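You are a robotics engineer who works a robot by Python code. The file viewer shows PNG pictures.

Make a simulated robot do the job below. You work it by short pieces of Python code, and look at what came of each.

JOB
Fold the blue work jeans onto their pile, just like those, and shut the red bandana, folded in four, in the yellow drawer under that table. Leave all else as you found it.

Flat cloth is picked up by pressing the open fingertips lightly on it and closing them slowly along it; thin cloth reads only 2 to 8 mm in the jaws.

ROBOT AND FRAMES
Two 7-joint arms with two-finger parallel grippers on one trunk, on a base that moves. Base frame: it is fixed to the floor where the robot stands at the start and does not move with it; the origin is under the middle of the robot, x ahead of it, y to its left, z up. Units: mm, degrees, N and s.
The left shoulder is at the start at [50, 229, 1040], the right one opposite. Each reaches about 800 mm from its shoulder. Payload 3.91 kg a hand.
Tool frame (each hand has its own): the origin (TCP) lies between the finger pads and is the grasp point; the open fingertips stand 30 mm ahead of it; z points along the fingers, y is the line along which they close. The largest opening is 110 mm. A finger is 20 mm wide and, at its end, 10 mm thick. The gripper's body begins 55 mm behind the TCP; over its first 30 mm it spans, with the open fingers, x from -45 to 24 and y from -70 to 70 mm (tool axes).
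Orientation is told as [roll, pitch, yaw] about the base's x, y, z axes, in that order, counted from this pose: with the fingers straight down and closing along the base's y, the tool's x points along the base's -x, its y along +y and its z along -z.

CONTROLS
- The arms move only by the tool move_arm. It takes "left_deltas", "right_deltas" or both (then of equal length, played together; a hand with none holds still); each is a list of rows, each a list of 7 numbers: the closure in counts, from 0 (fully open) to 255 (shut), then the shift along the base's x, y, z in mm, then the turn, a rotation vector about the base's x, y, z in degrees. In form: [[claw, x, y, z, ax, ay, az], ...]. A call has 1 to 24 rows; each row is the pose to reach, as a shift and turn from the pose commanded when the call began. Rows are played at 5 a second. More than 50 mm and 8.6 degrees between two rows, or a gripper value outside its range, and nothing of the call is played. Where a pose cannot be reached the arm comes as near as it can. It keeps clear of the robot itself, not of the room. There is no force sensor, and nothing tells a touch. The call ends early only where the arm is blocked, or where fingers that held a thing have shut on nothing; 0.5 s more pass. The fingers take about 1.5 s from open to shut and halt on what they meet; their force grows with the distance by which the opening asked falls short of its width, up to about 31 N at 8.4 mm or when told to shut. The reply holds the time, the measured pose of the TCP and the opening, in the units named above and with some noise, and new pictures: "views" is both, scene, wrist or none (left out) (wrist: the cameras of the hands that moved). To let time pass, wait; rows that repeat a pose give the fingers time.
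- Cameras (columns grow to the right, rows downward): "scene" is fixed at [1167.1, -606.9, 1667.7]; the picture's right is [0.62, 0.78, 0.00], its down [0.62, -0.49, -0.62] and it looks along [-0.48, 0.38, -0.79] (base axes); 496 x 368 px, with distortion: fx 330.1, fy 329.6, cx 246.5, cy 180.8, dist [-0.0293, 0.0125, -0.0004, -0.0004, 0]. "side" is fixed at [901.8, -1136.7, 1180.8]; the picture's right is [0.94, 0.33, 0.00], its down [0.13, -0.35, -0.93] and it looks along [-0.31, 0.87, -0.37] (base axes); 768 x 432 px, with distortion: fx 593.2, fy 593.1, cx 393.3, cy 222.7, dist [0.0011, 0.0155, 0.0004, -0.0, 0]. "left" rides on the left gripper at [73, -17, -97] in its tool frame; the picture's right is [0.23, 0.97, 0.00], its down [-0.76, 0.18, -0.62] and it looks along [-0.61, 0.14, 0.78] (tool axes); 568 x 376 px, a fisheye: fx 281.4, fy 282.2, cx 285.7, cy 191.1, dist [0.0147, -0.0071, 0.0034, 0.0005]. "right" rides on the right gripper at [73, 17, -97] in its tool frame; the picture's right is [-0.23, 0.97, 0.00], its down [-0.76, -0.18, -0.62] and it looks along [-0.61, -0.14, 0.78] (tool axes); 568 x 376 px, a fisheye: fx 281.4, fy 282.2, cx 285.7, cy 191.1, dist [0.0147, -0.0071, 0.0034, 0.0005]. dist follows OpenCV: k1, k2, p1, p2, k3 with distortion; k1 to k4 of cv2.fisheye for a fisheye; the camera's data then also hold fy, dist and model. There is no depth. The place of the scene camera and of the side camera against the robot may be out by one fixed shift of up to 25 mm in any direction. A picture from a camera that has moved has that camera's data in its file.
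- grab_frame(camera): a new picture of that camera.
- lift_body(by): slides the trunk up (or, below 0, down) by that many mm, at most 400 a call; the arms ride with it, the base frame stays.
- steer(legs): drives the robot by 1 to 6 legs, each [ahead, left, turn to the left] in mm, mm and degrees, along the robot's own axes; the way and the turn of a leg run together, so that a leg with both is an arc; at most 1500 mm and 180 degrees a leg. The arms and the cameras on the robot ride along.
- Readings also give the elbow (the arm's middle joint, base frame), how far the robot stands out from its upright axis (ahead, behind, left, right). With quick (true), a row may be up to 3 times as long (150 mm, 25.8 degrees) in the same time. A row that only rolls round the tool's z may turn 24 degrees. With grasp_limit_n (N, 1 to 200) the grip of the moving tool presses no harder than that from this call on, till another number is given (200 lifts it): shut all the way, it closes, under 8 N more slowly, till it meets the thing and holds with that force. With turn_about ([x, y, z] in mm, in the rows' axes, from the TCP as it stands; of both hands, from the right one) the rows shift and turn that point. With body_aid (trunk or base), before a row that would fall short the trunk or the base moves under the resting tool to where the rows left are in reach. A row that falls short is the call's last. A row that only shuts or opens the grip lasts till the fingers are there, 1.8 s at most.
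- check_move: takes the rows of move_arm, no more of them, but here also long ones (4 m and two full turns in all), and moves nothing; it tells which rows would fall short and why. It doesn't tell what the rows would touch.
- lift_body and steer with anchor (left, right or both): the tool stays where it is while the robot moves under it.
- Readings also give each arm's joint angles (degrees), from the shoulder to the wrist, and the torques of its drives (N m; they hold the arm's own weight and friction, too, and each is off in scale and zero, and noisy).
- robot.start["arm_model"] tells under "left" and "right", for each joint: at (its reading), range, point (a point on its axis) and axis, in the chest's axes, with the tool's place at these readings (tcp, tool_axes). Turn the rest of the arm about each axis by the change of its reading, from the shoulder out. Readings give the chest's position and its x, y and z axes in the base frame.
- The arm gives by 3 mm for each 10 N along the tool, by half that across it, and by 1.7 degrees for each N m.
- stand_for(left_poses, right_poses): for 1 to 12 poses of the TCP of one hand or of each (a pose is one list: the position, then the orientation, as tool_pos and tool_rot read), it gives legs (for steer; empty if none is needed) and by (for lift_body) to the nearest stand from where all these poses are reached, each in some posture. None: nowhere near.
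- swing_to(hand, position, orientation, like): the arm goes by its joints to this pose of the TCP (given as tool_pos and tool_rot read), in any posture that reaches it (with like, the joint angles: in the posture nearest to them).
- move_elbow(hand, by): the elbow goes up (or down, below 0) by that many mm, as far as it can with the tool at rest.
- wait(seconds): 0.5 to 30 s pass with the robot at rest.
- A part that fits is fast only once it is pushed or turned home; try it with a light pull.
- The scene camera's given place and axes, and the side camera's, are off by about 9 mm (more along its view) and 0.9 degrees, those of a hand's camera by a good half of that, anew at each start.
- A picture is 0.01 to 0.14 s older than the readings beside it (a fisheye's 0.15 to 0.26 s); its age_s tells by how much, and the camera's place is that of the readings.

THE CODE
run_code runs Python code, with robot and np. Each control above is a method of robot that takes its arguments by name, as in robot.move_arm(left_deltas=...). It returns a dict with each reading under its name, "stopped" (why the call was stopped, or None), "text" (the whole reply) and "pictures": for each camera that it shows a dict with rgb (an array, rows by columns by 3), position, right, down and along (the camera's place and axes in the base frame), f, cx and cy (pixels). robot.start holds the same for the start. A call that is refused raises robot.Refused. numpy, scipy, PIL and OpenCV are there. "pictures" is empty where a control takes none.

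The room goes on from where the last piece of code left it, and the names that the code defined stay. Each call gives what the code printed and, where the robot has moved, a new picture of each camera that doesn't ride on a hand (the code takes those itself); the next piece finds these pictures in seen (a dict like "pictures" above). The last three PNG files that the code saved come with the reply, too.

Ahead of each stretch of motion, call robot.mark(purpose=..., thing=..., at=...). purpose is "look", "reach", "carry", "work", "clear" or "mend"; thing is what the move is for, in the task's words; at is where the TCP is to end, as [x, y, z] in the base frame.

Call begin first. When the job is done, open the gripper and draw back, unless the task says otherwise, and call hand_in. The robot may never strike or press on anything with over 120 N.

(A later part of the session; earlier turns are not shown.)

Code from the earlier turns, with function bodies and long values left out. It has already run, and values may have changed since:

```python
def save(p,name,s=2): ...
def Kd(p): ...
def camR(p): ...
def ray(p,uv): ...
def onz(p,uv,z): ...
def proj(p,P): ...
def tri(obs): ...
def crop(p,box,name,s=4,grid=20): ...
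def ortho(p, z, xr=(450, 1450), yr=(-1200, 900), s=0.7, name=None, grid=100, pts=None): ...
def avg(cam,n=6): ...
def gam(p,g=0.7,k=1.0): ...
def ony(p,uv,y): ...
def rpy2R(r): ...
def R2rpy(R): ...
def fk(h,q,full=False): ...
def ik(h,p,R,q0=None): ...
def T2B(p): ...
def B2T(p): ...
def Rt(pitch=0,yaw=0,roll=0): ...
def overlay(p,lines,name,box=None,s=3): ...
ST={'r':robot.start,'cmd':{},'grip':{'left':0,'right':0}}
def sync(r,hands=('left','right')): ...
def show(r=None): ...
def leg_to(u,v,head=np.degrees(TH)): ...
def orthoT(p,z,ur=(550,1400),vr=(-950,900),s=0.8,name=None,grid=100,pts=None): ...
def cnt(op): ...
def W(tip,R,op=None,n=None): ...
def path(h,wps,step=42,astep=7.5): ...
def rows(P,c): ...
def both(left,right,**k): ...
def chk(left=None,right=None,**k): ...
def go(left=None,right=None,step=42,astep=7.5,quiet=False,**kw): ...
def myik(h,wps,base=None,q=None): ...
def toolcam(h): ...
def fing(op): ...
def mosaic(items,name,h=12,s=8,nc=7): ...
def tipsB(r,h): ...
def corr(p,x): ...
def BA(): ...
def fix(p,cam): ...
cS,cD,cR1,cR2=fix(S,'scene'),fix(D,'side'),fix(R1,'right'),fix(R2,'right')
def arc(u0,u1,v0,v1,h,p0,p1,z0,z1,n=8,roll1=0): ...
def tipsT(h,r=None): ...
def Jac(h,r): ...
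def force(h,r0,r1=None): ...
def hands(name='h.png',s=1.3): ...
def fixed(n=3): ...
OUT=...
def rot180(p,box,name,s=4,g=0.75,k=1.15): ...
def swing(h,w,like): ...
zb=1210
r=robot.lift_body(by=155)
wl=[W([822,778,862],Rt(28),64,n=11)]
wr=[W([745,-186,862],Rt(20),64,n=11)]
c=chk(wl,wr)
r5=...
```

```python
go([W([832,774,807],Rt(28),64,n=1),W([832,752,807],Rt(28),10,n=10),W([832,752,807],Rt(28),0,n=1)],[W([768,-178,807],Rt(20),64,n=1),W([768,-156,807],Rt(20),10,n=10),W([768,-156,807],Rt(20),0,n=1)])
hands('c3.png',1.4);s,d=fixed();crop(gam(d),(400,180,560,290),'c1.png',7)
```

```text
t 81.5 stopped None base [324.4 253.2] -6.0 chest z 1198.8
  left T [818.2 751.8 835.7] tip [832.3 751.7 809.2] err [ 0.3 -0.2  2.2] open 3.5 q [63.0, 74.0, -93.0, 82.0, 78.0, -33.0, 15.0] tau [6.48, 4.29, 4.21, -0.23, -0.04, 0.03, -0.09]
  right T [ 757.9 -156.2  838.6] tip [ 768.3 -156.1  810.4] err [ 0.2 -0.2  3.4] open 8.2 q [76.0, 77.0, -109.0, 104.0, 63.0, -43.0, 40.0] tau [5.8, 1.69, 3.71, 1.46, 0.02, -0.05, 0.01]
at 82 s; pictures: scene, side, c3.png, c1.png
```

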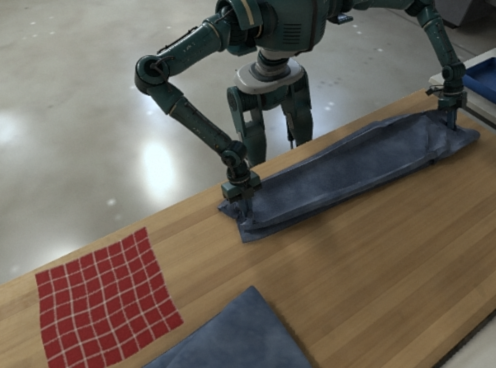

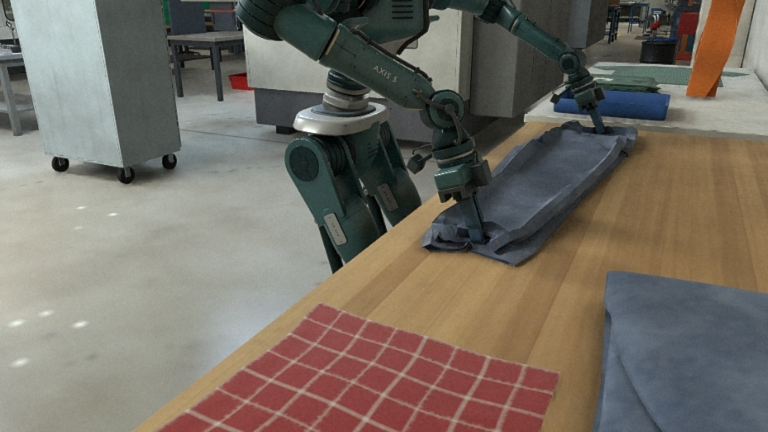

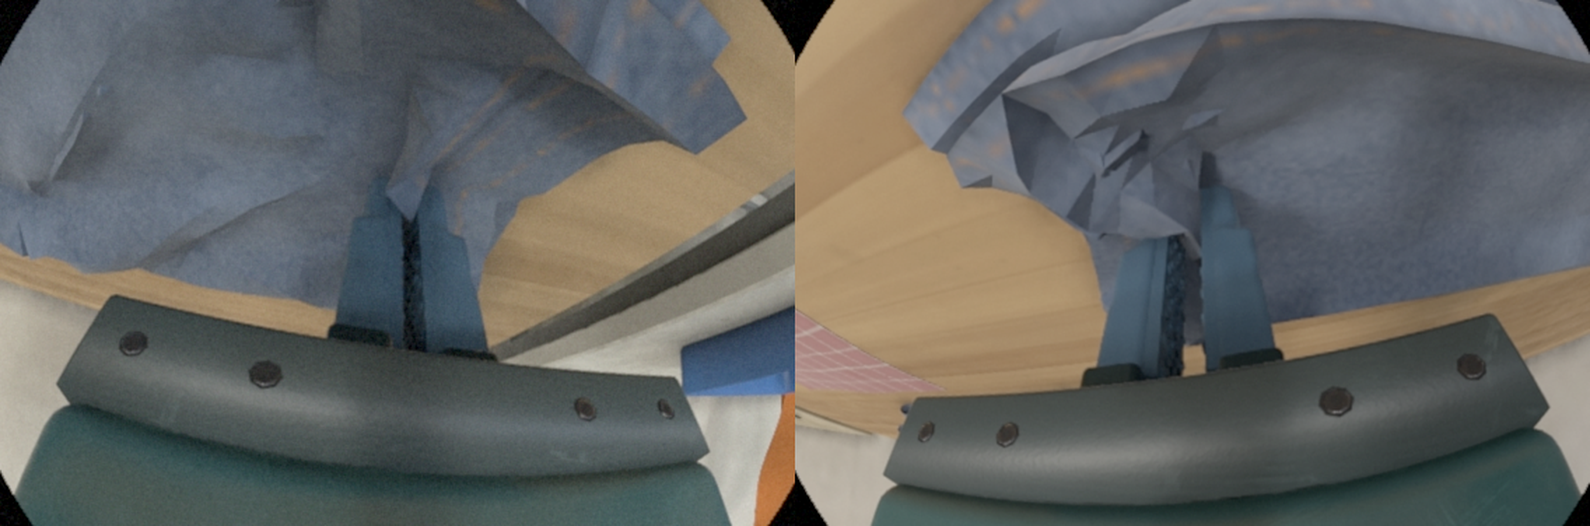

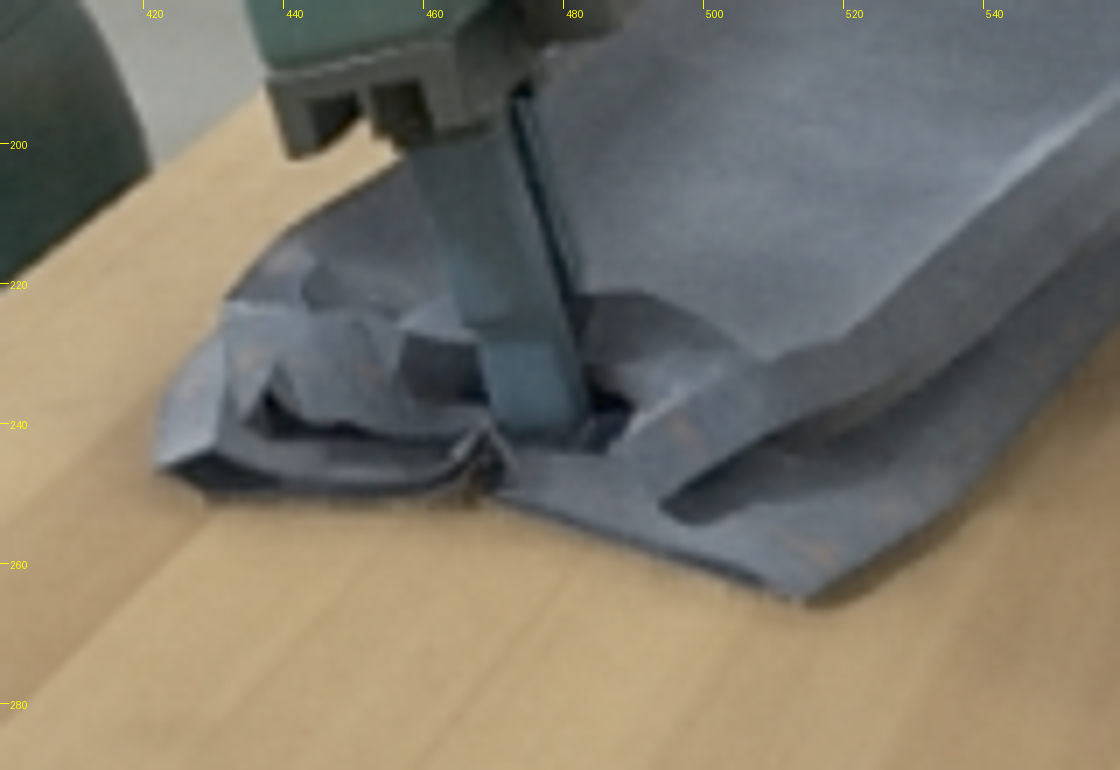

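```python
robot.mark(purpose='carry',thing='blue work jeans',at=W([768,-142,860],Rt(20))['p'].tolist())
go([W([831,740,860],Rt(28,0,-8),n=4)],[W([768,-144,860],Rt(20,0,8),n=4)])
hands('c3.png',1.4);s,d=fixed();crop(gam(d),(400,160,580,290),'c1.png',7);crop(gam(s),(400,70,496,180),'c2.png',8)
```

```text
t 82.8 stopped None base [324.4 253.2] -6.0 chest z 1198.7
  left T [817.3 742.6 887.2] tip [831.3 739.1 860.9] err [ 0.4 -1.1  1. ] open 3.2 q [66.0, 78.0, -88.0, 86.0, 92.0, -40.0, 7.0] tau [7.93, 3.96, 6.07, -0.31, 0.11, 0.44, -0.12]
  right T [ 757.7 -147.7  889. ] tip [ 767.9 -143.6  861.1] err [-0.1  0.3  1.1] open 8.0 q [80.0, 82.0, -104.0, 107.0, 79.0, -46.0, 29.0] tau [7.79, 0.86, 6.14, 1.11, 0.05, 0.39, 0.01]
at 83 s; pictures: scene, side, c3.png, c1.png, c2.png
```

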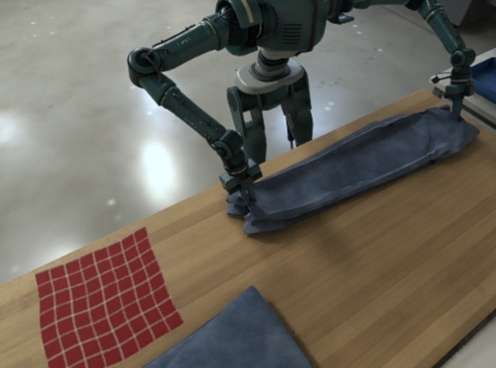

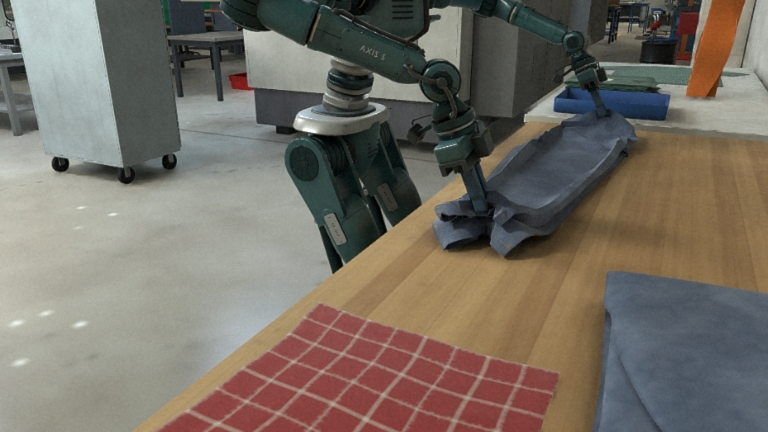

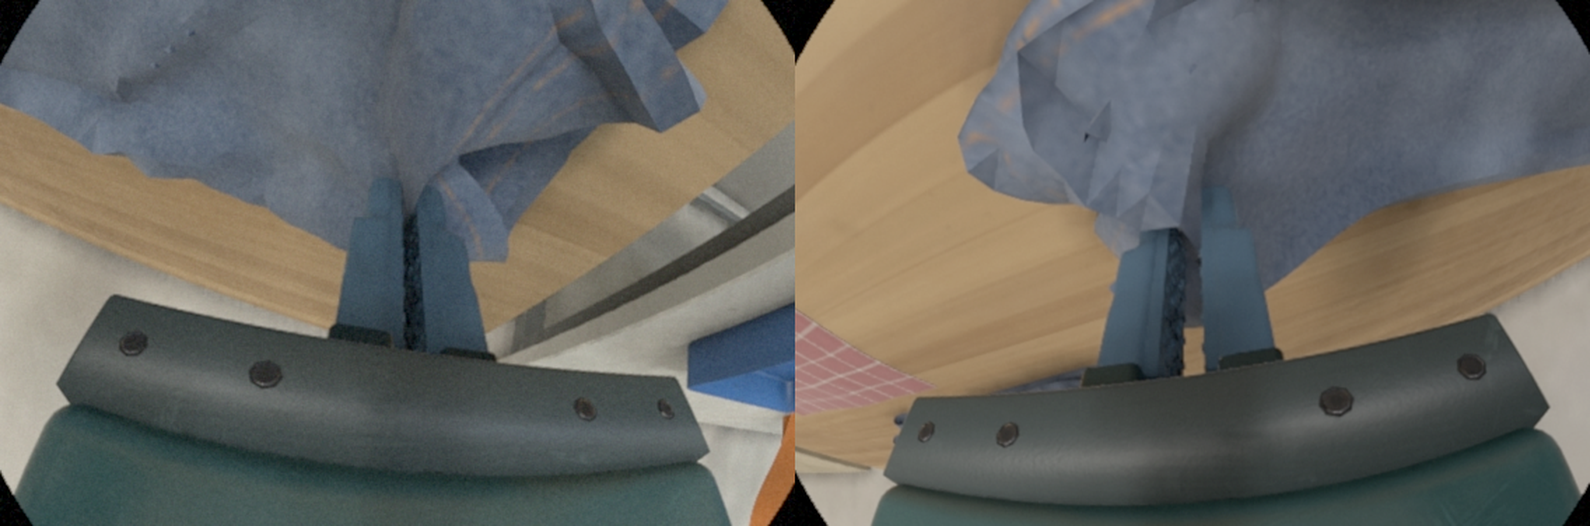

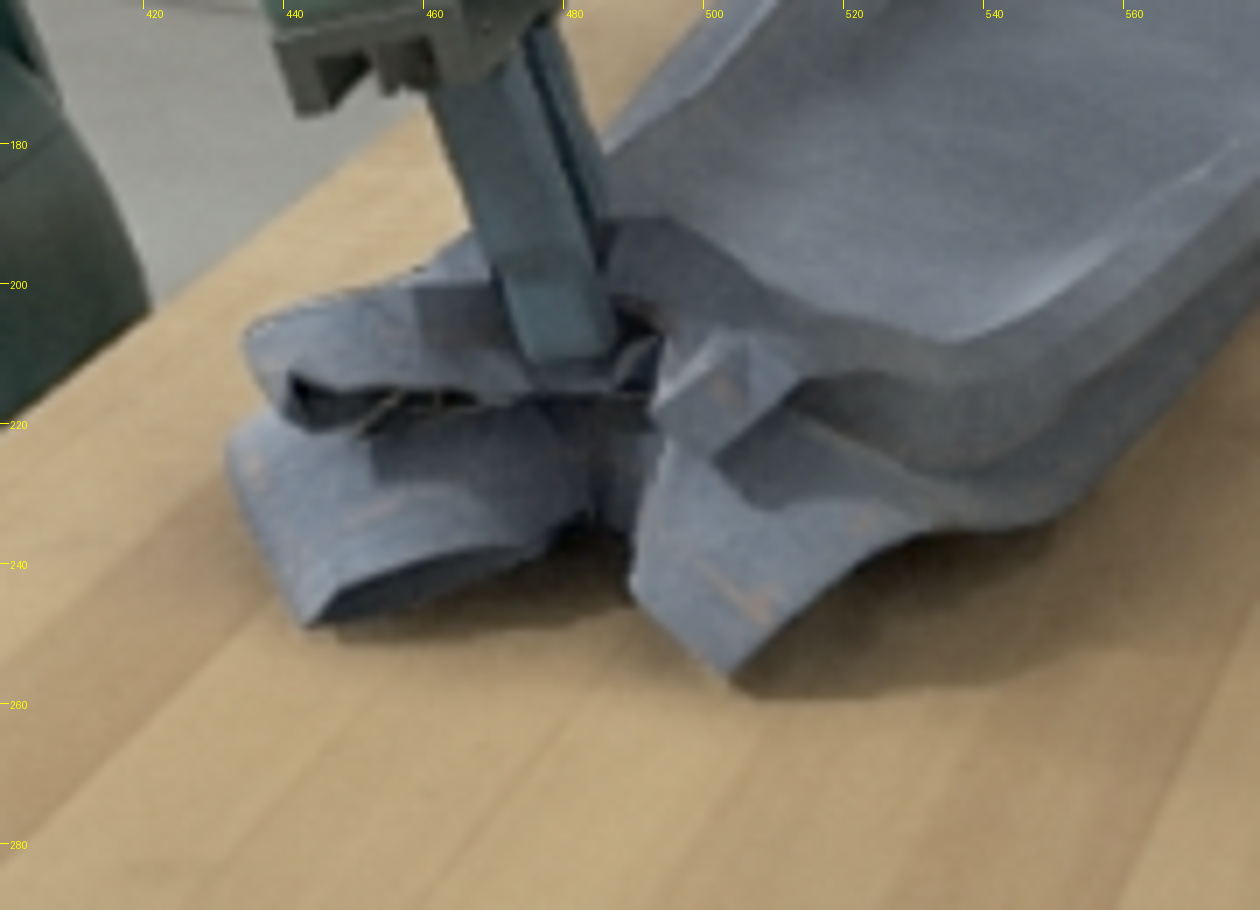

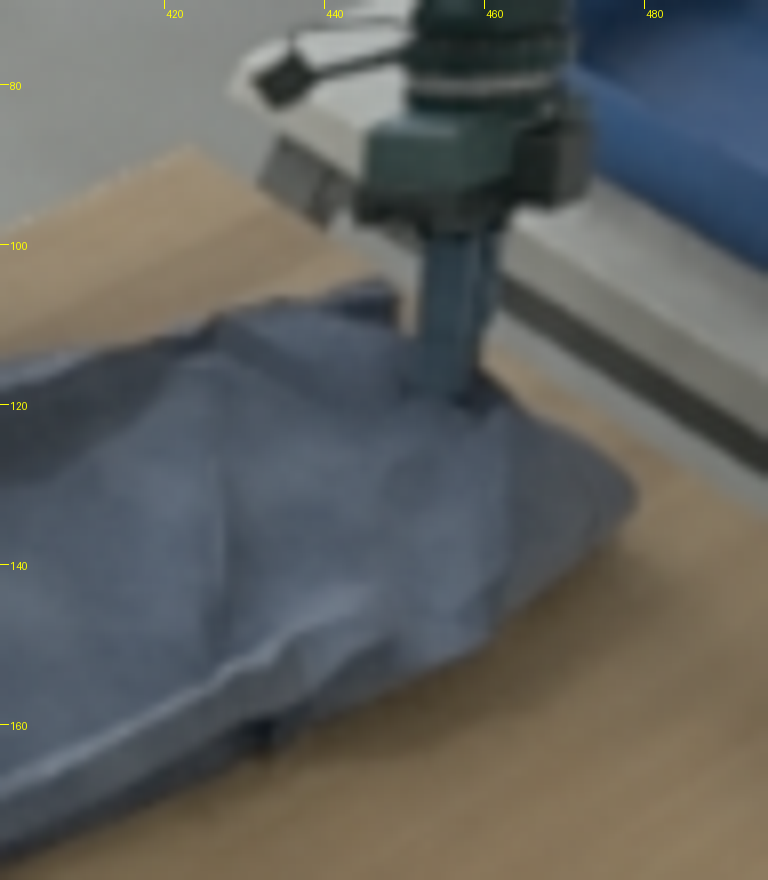

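```python
go([W([829,708,930],Rt(28,0,-15),n=3)],[W([770,-112,930],Rt(20,0,15),n=3)])
hands('c3.png',1.4);s,d=fixed();crop(gam(d),(400,60,700,290),'c1.png',4);crop(gam(s),(380,50,496,190),'c2.png',7)
```

```text
t 84.1 stopped None base [324.4 253.2] -6.0 chest z 1198.7
  left T [815.2 714.3 956.1] tip [829.1 707.4 930.5] err [ 0.2 -0.5  0.5] open 3.2 q [70.0, 82.0, -82.0, 92.0, 98.0, -49.0, 8.0] tau [7.34, 3.55, 7.12, 0.22, 0.16, 0.59, -0.1]
  right T [ 759.6 -119.4  958.5] tip [ 769.9 -112.   931.3] err [-0.1 -0.1  1.3] open 7.8 q [85.0, 85.0, -97.0, 111.0, 90.0, -54.0, 28.0] tau [7.59, 0.52, 6.37, 1.2, 0.13, 0.59, 0.07]
at 85 s; pictures: scene, side, c3.png, c1.png, c2.png
```

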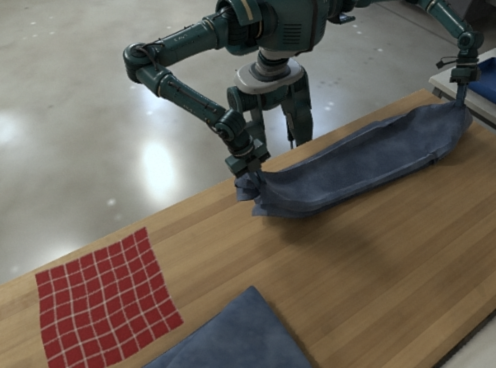

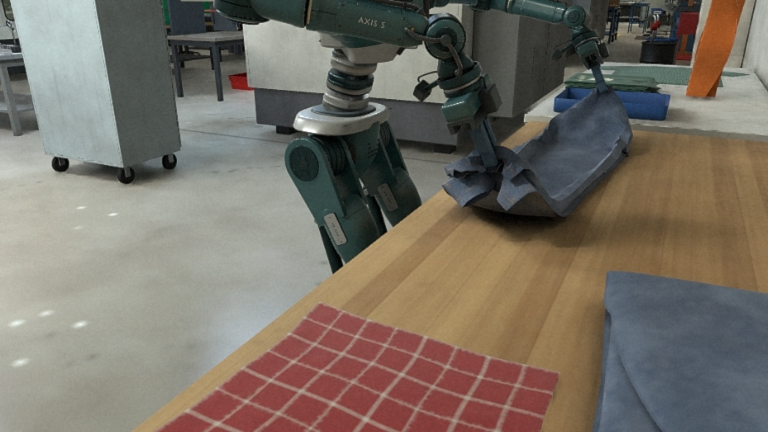

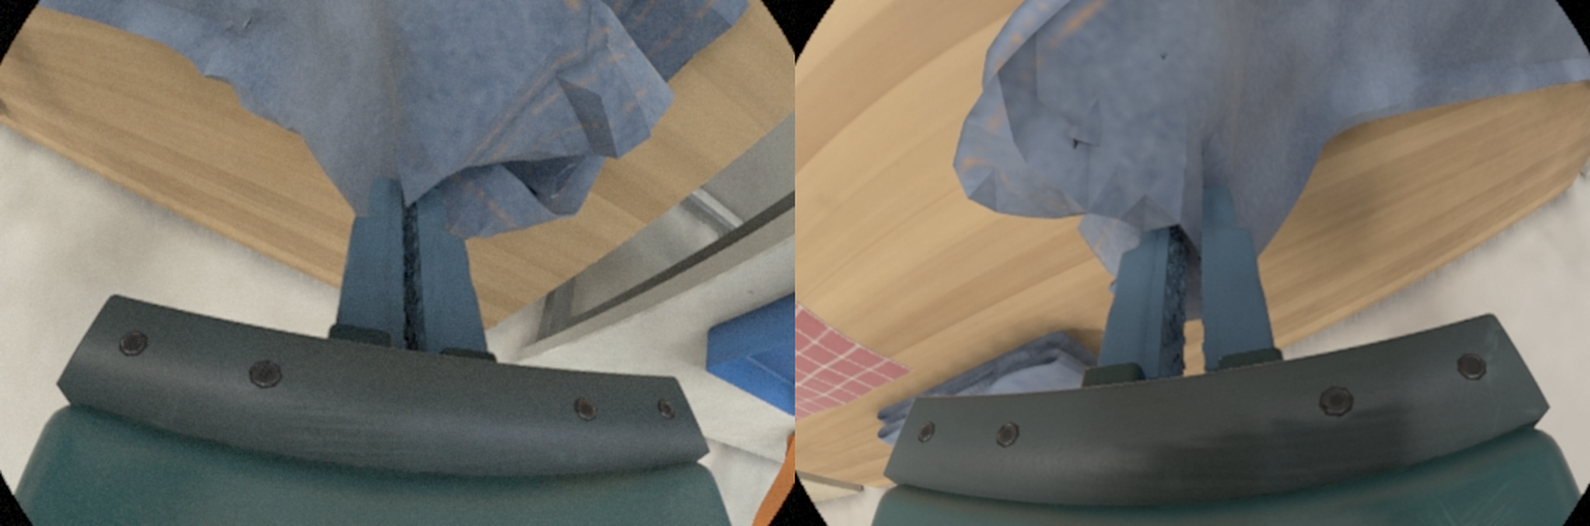

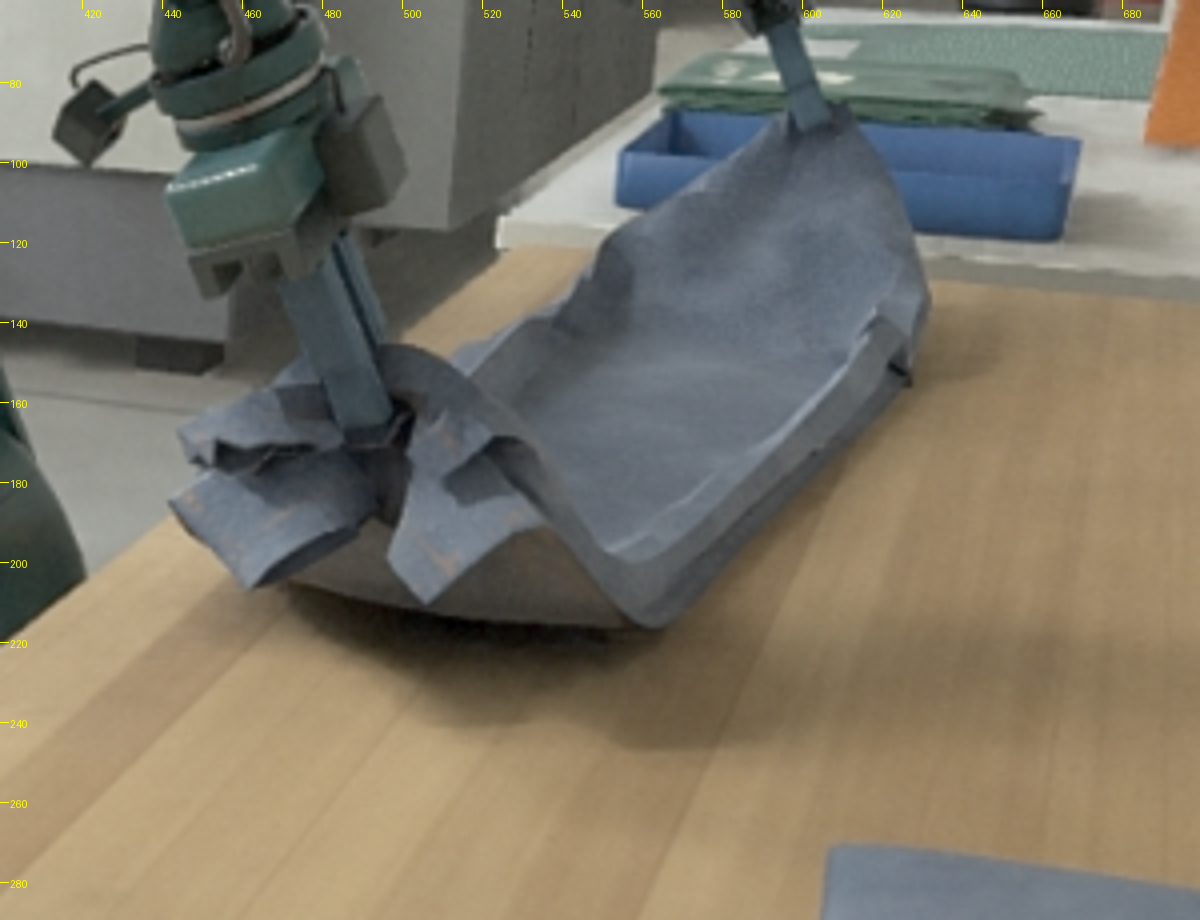

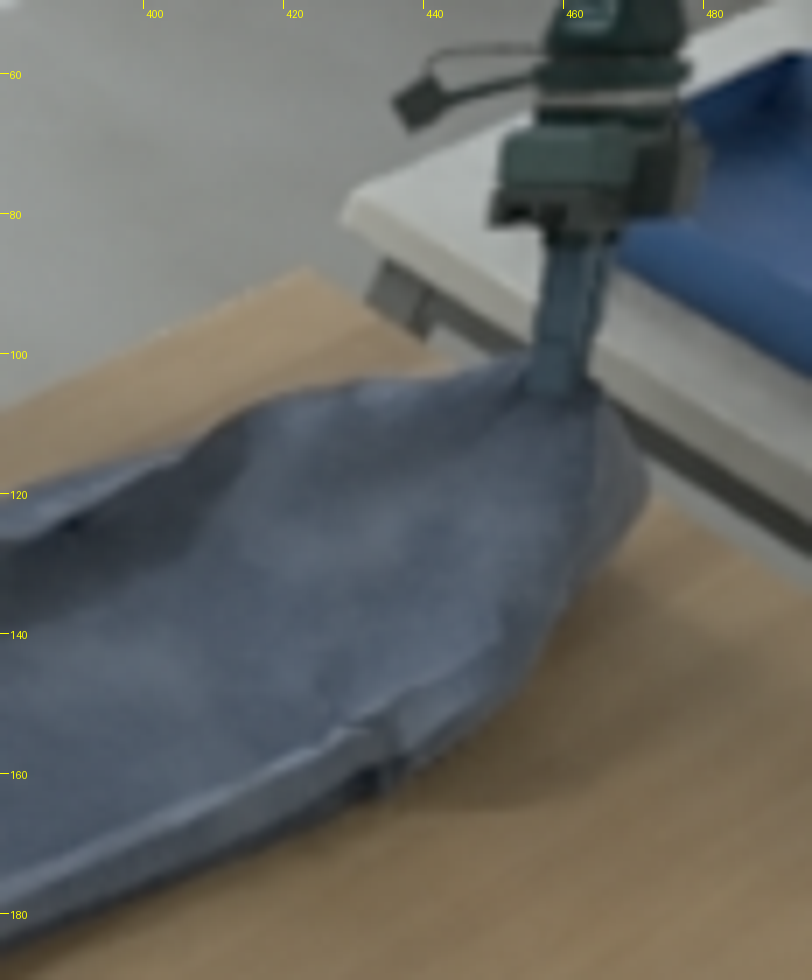

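```python
hl=fix(avg('left',4),'left')
overlay(gam(hl,0.7,1.2),[[T2B([u,v,808]) for u,v in OUT[2:8]]],'c1.png',(200,0,568,260),4)
for uv in [(530,10),(480,55),(478,70),(455,105),(412,152),(430,115)]:
    print(uv,[B2T(onz(hl,uv,z)).round().tolist() for z in (808,850,890,920)])
```

```text
(530, 10) [[733.0, 815.0, 808.0], [728.0, 793.0, 850.0], [723.0, 773.0, 890.0], [719.0, 758.0, 920.0]]
(480, 55) [[787.0, 809.0, 808.0], [770.0, 789.0, 850.0], [755.0, 769.0, 890.0], [743.0, 755.0, 920.0]]
(478, 70) [[799.0, 816.0, 808.0], [780.0, 794.0, 850.0], [762.0, 774.0, 890.0], [748.0, 758.0, 920.0]]
(455, 105) [[841.0, 824.0, 808.0], [813.0, 800.0, 850.0], [787.0, 778.0, 890.0], [767.0, 762.0, 920.0]]
(412, 152) [[922.0, 829.0, 808.0], [878.0, 805.0, 850.0], [835.0, 781.0, 890.0], [803.0, 764.0, 920.0]]
(430, 115) [[865.0, 813.0, 808.0], [833.0, 792.0, 850.0], [801.0, 772.0, 890.0], [778.0, 757.0, 920.0]]
at 85 s; pictures: c1.png
```

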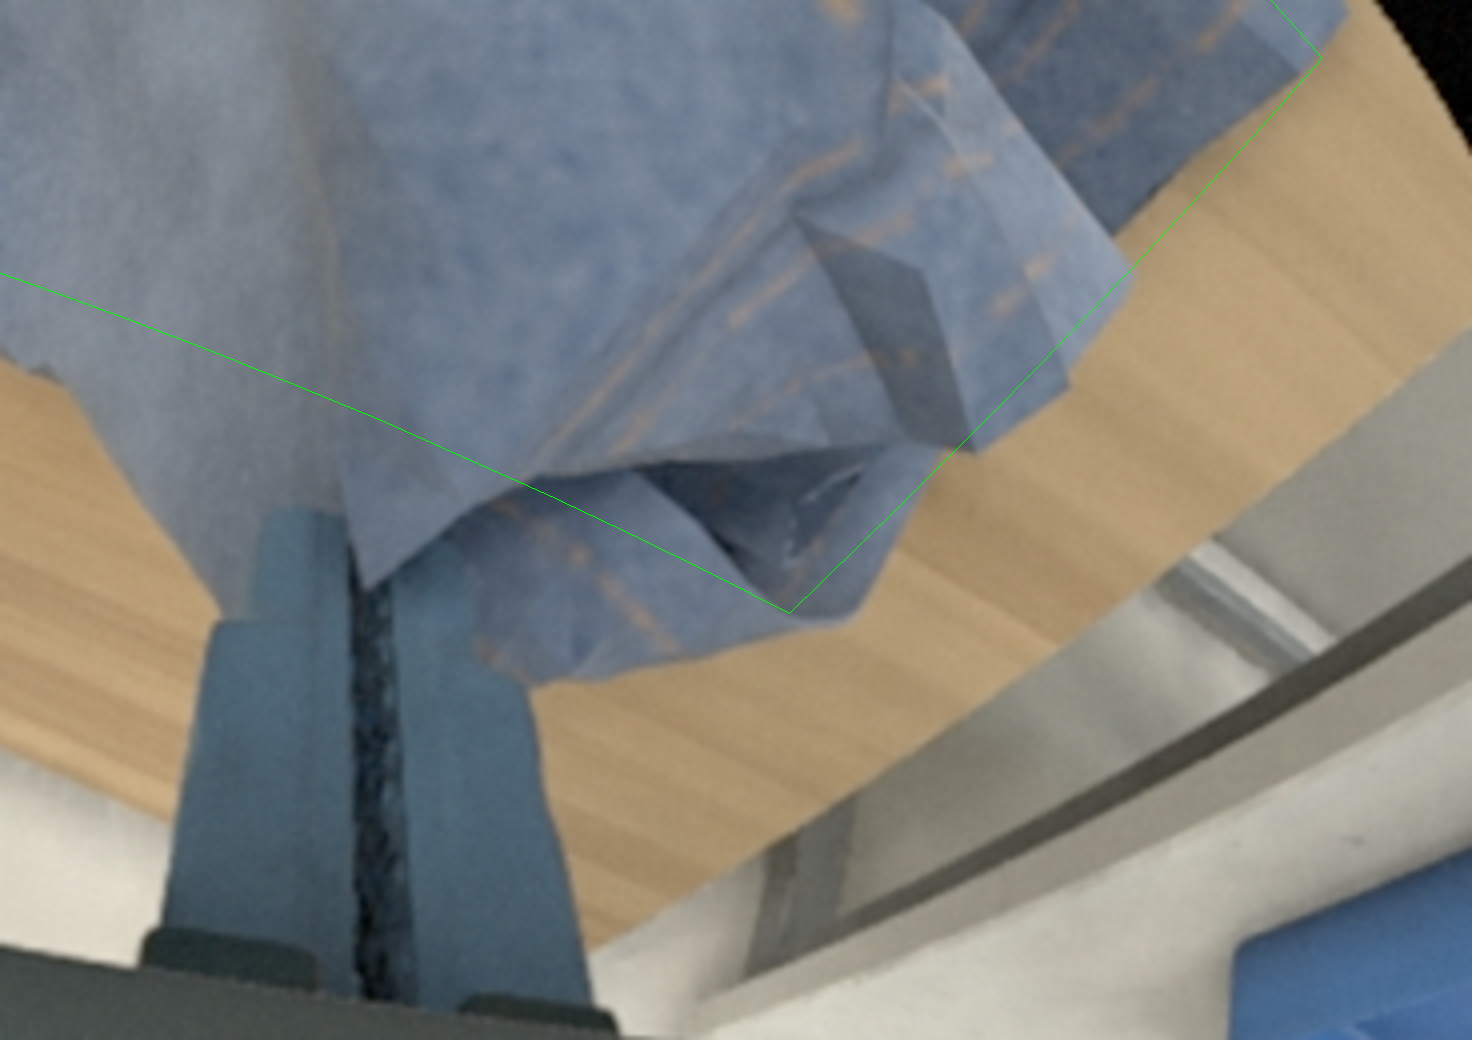

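```python
robot.mark(purpose='mend',thing='blue work jeans',at=W([832,768,806],Rt(28))['p'].tolist())
go([W([831,750,862],Rt(28,0,-8),n=3),W([832,770,816],Rt(28),n=3),W([832,780,814],Rt(28),50,n=4),W([828,775,850],Rt(28),68,n=2)])
hl=fix(avg('left',3),'left');orthoT(gam(hl),815,ur=(700,1000),vr=(640,900),s=3,grid=50,name='c1.png',pts=tipsT('left'))
hands('c3.png',1.4);s,d=fixed();crop(gam(s),(380,70,496,190),'c2.png',7)
```

```text
t 87.7 stopped None base [324.4 253.2] -6.0 chest z 1197.9
  left T [813.5 774.5 877.6] tip [827.6 774.6 851.1] err [-0.4 -0.5  1.1] open 68.5 q [66.0, 78.0, -90.0, 84.0, 82.0, -39.0, 9.0] tau [7.63, 3.89, 5.87, -0.48, -0.01, 0.33, -0.15]
  right T [ 759.3 -119.4  957.6] tip [ 769.6 -112.   930.4] err [-0.4 -0.1  0.4] open 7.8 q [85.0, 85.0, -97.0, 111.0, 90.0, -54.0, 27.0] tau [7.81, 0.66, 6.49, 1.09, 0.12, 0.44, 0.02]
at 88 s; pictures: scene, side, c1.png, c3.png, c2.png
```

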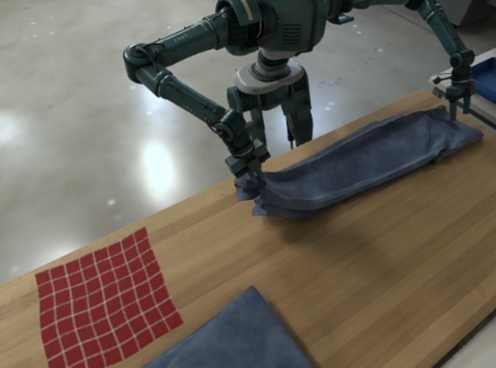

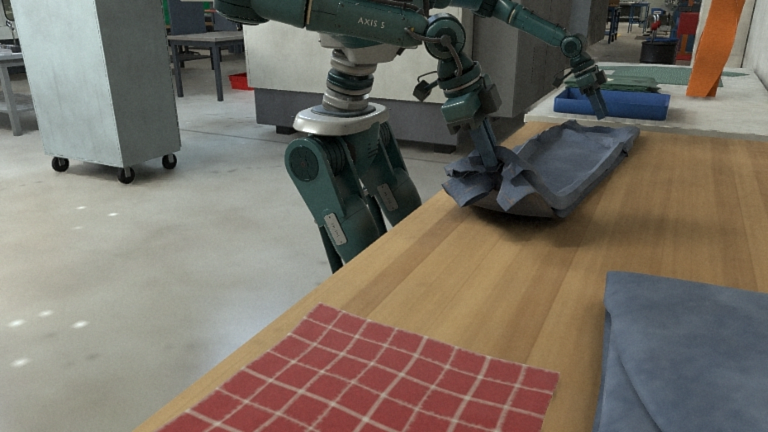

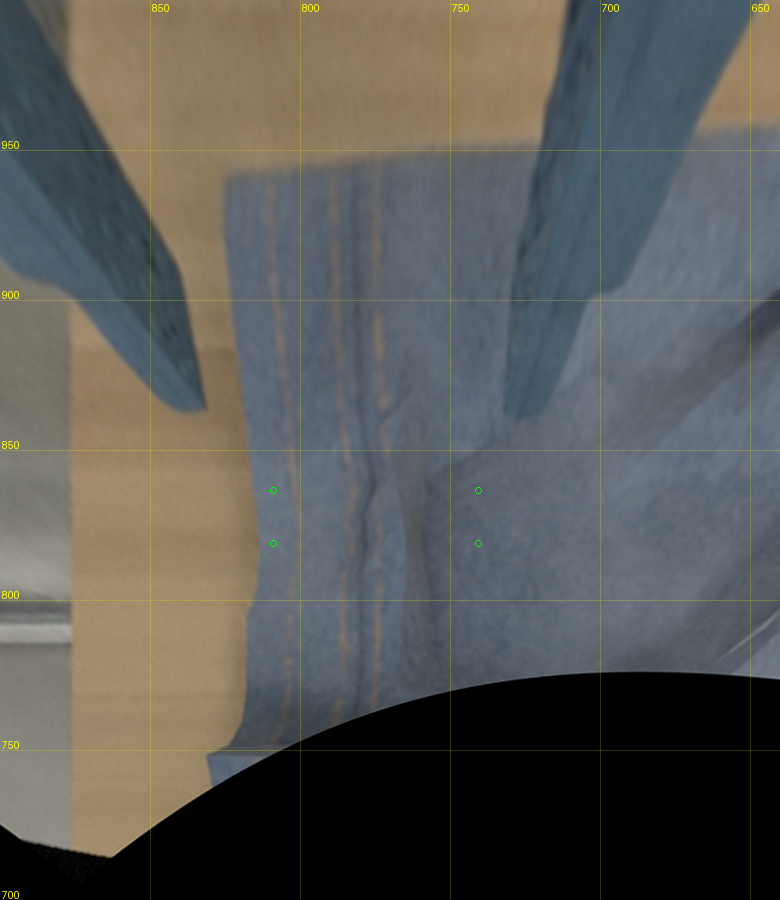

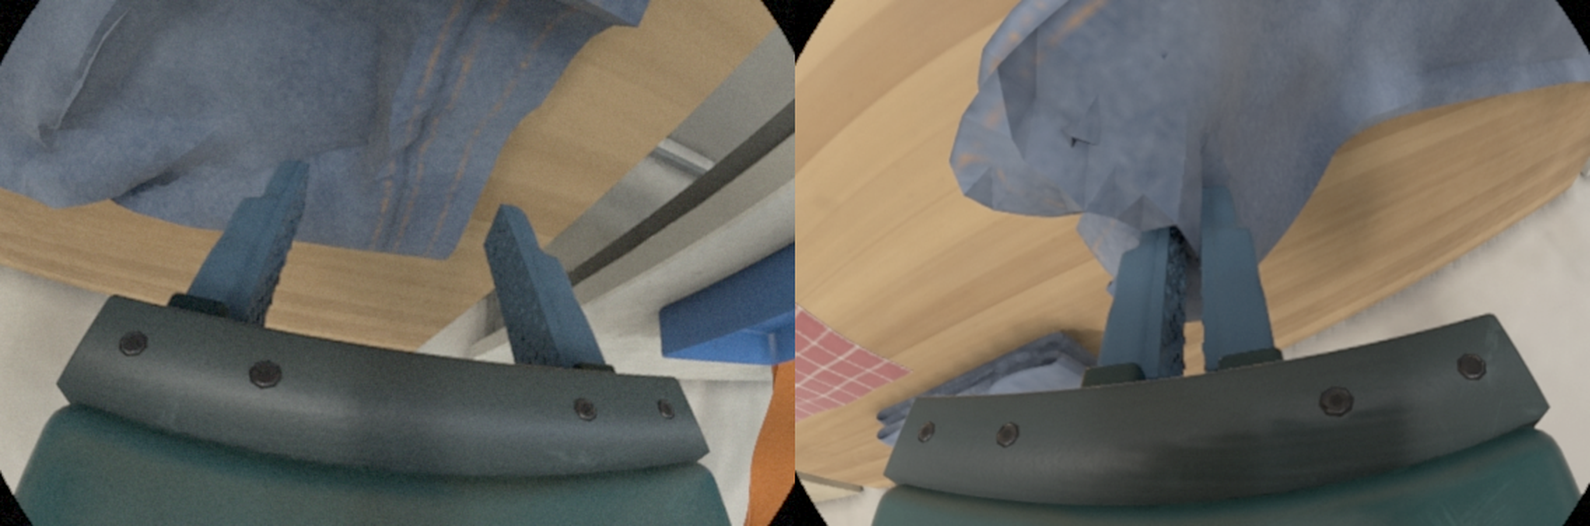

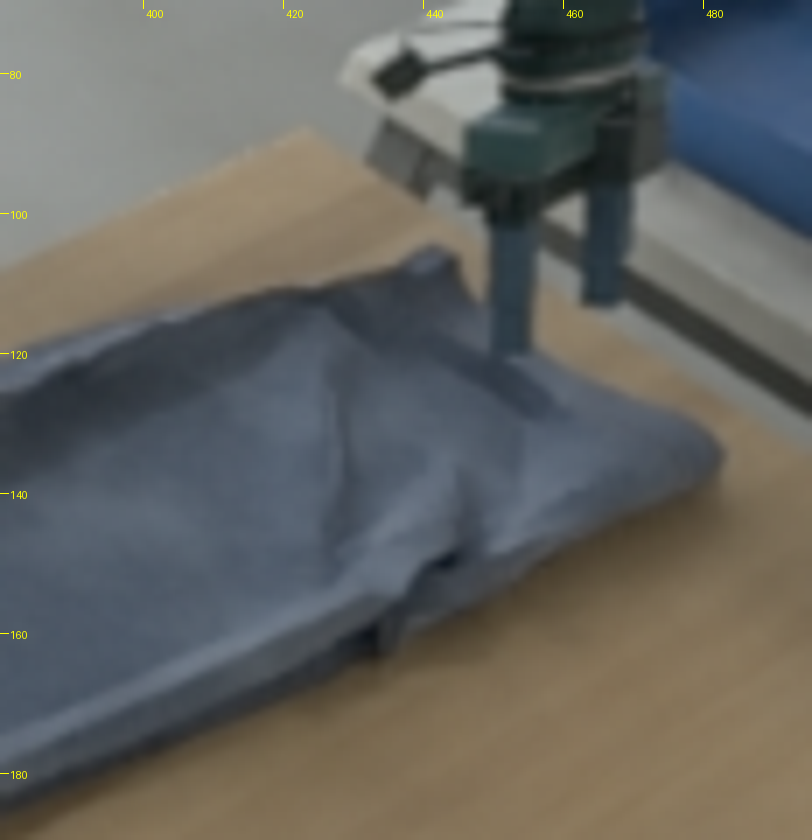

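```python
go([W([826,757,820],Rt(28),78,n=2),W([826,757,803.5],Rt(28),78,n=3)])
print(force('left',r5))
go([W([826,749,803.5],Rt(28),12,n=14),W([826,749,803.5],Rt(28),0,n=1)])
hands('c3.png',1.4)
```

```text
t 89.0 stopped None base [324.4 253.2] -6.0 chest z 1198.1
  left T [812.6 756.4 835.1] tip [826.7 756.5 808.6] err [ 0.7 -0.6  5.1] open 78.4 q [62.0, 75.0, -92.0, 83.0, 78.0, -33.0, 15.0] tau [4.79, 3.19, 3.03, -0.53, 0.01, 0.04, 0.03]
  right T [ 759.  -119.8  957.9] tip [ 769.3 -112.4  930.7] err [-0.8 -0.5  0.7] open 7.8 q [85.0, 85.0, -97.0, 111.0, 90.0, -54.0, 27.0] tau [7.15, 0.65, 6.48, 1.13, 0.05, 0.56, 0.02]
[-0.4 -0.8  6.8]
t 95.4 stopped None base [324.4 253.2] -6.0 chest z 1198.0
  left T [813.6 746.8 836.4] tip [828.  746.8 810.1] err [ 1.7 -2.2  6.4] open 12.3 q [62.0, 75.0, -91.0, 84.0, 76.0, -33.0, 18.0] tau [3.78, 4.96, 2.32, -0.81, -0.25, -0.54, -0.14]
  right T [ 759.  -119.7  957.7] tip [ 769.2 -112.3  930.5] err [-0.8 -0.4  0.5] open 7.8 q [85.0, 85.0, -97.0, 111.0, 90.0, -54.0, 27.0] tau [7.8, 0.81, 6.62, 1.01, 0.08, 0.39, 0.04]
at 95 s; pictures: scene, side, c3.png
```

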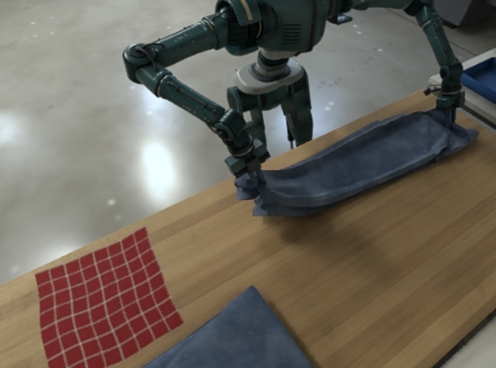

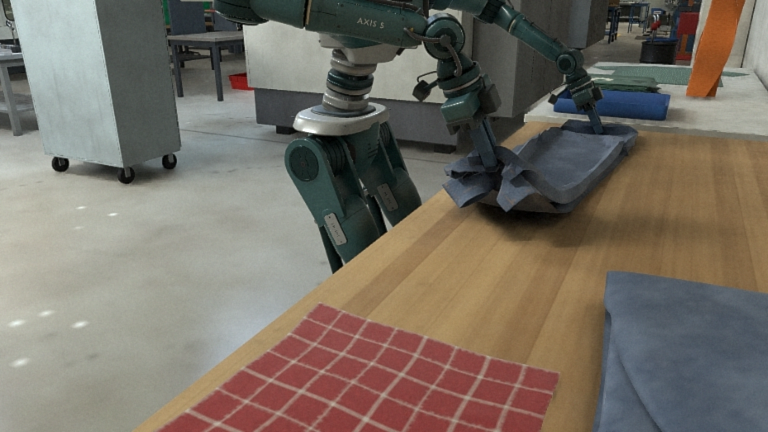

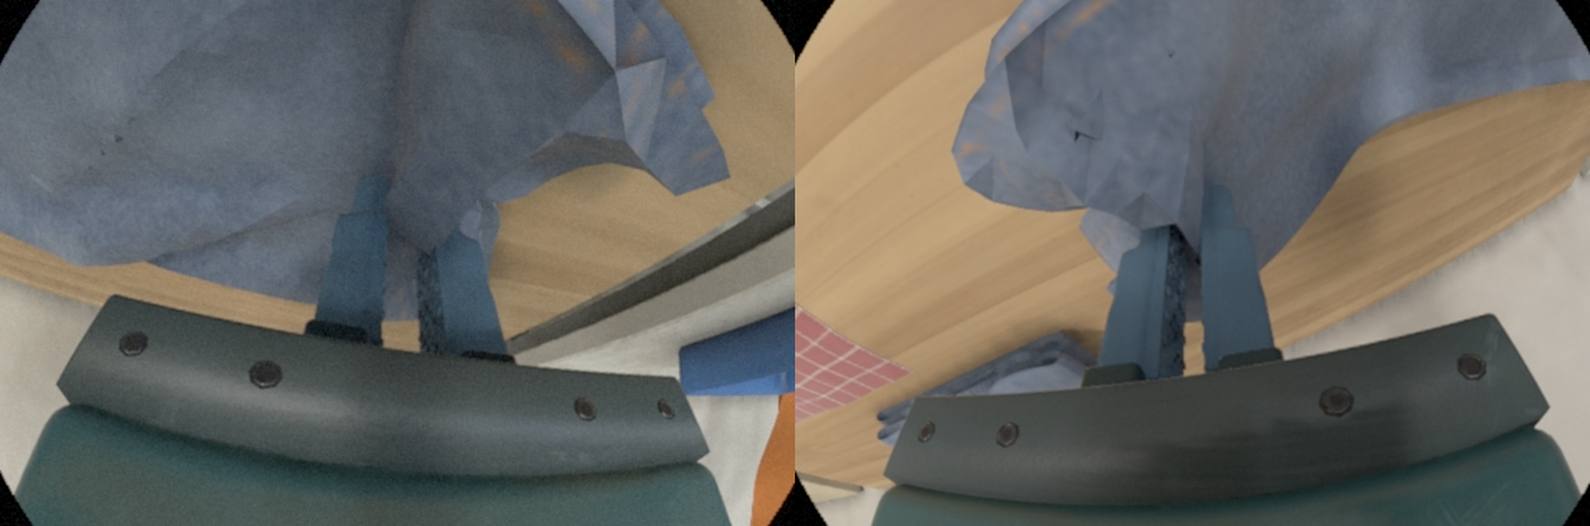

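```python
robot.mark(purpose='carry',thing='blue work jeans',at=W([822,700,940],Rt(28))['p'].tolist())
go([W([825,738,860],Rt(28,0,-8),n=3),W([822,700,940],Rt(28,0,-15),n=3)])
hl=fix(avg('left',2),'left')
overlay(gam(hl,0.7,1.2),[[T2B([u,v,808]) for u,v in OUT[2:8]]],'c3.png',(0,0,568,300),2.5)
s,d=fixed();crop(gam(d),(400,60,700,290),'c1.png',4);crop(gam(s),(380,50,496,190),'c2.png',7)
```

```text
t 97.1 stopped None base [324.4 253.2] -6.0 chest z 1197.8
  left T [808.3 706.  966.3] tip [822.3 699.2 940.6] err [ 0.4 -0.9  0.7] open 11.0 q [70.0, 84.0, -80.0, 95.0, 96.0, -50.0, 11.0] tau [7.83, 4.55, 7.47, -0.36, 0.1, 0.72, -0.13]
  right T [ 759.6 -119.2  957.8] tip [ 769.8 -111.8  930.6] err [-0.1  0.1  0.6] open 7.8 q [85.0, 85.0, -97.0, 111.0, 90.0, -54.0, 27.0] tau [7.41, 0.47, 6.85, 1.28, 0.07, 0.44, 0.04]
at 98 s; pictures: scene, side, c3.png, c1.png, c2.png
```

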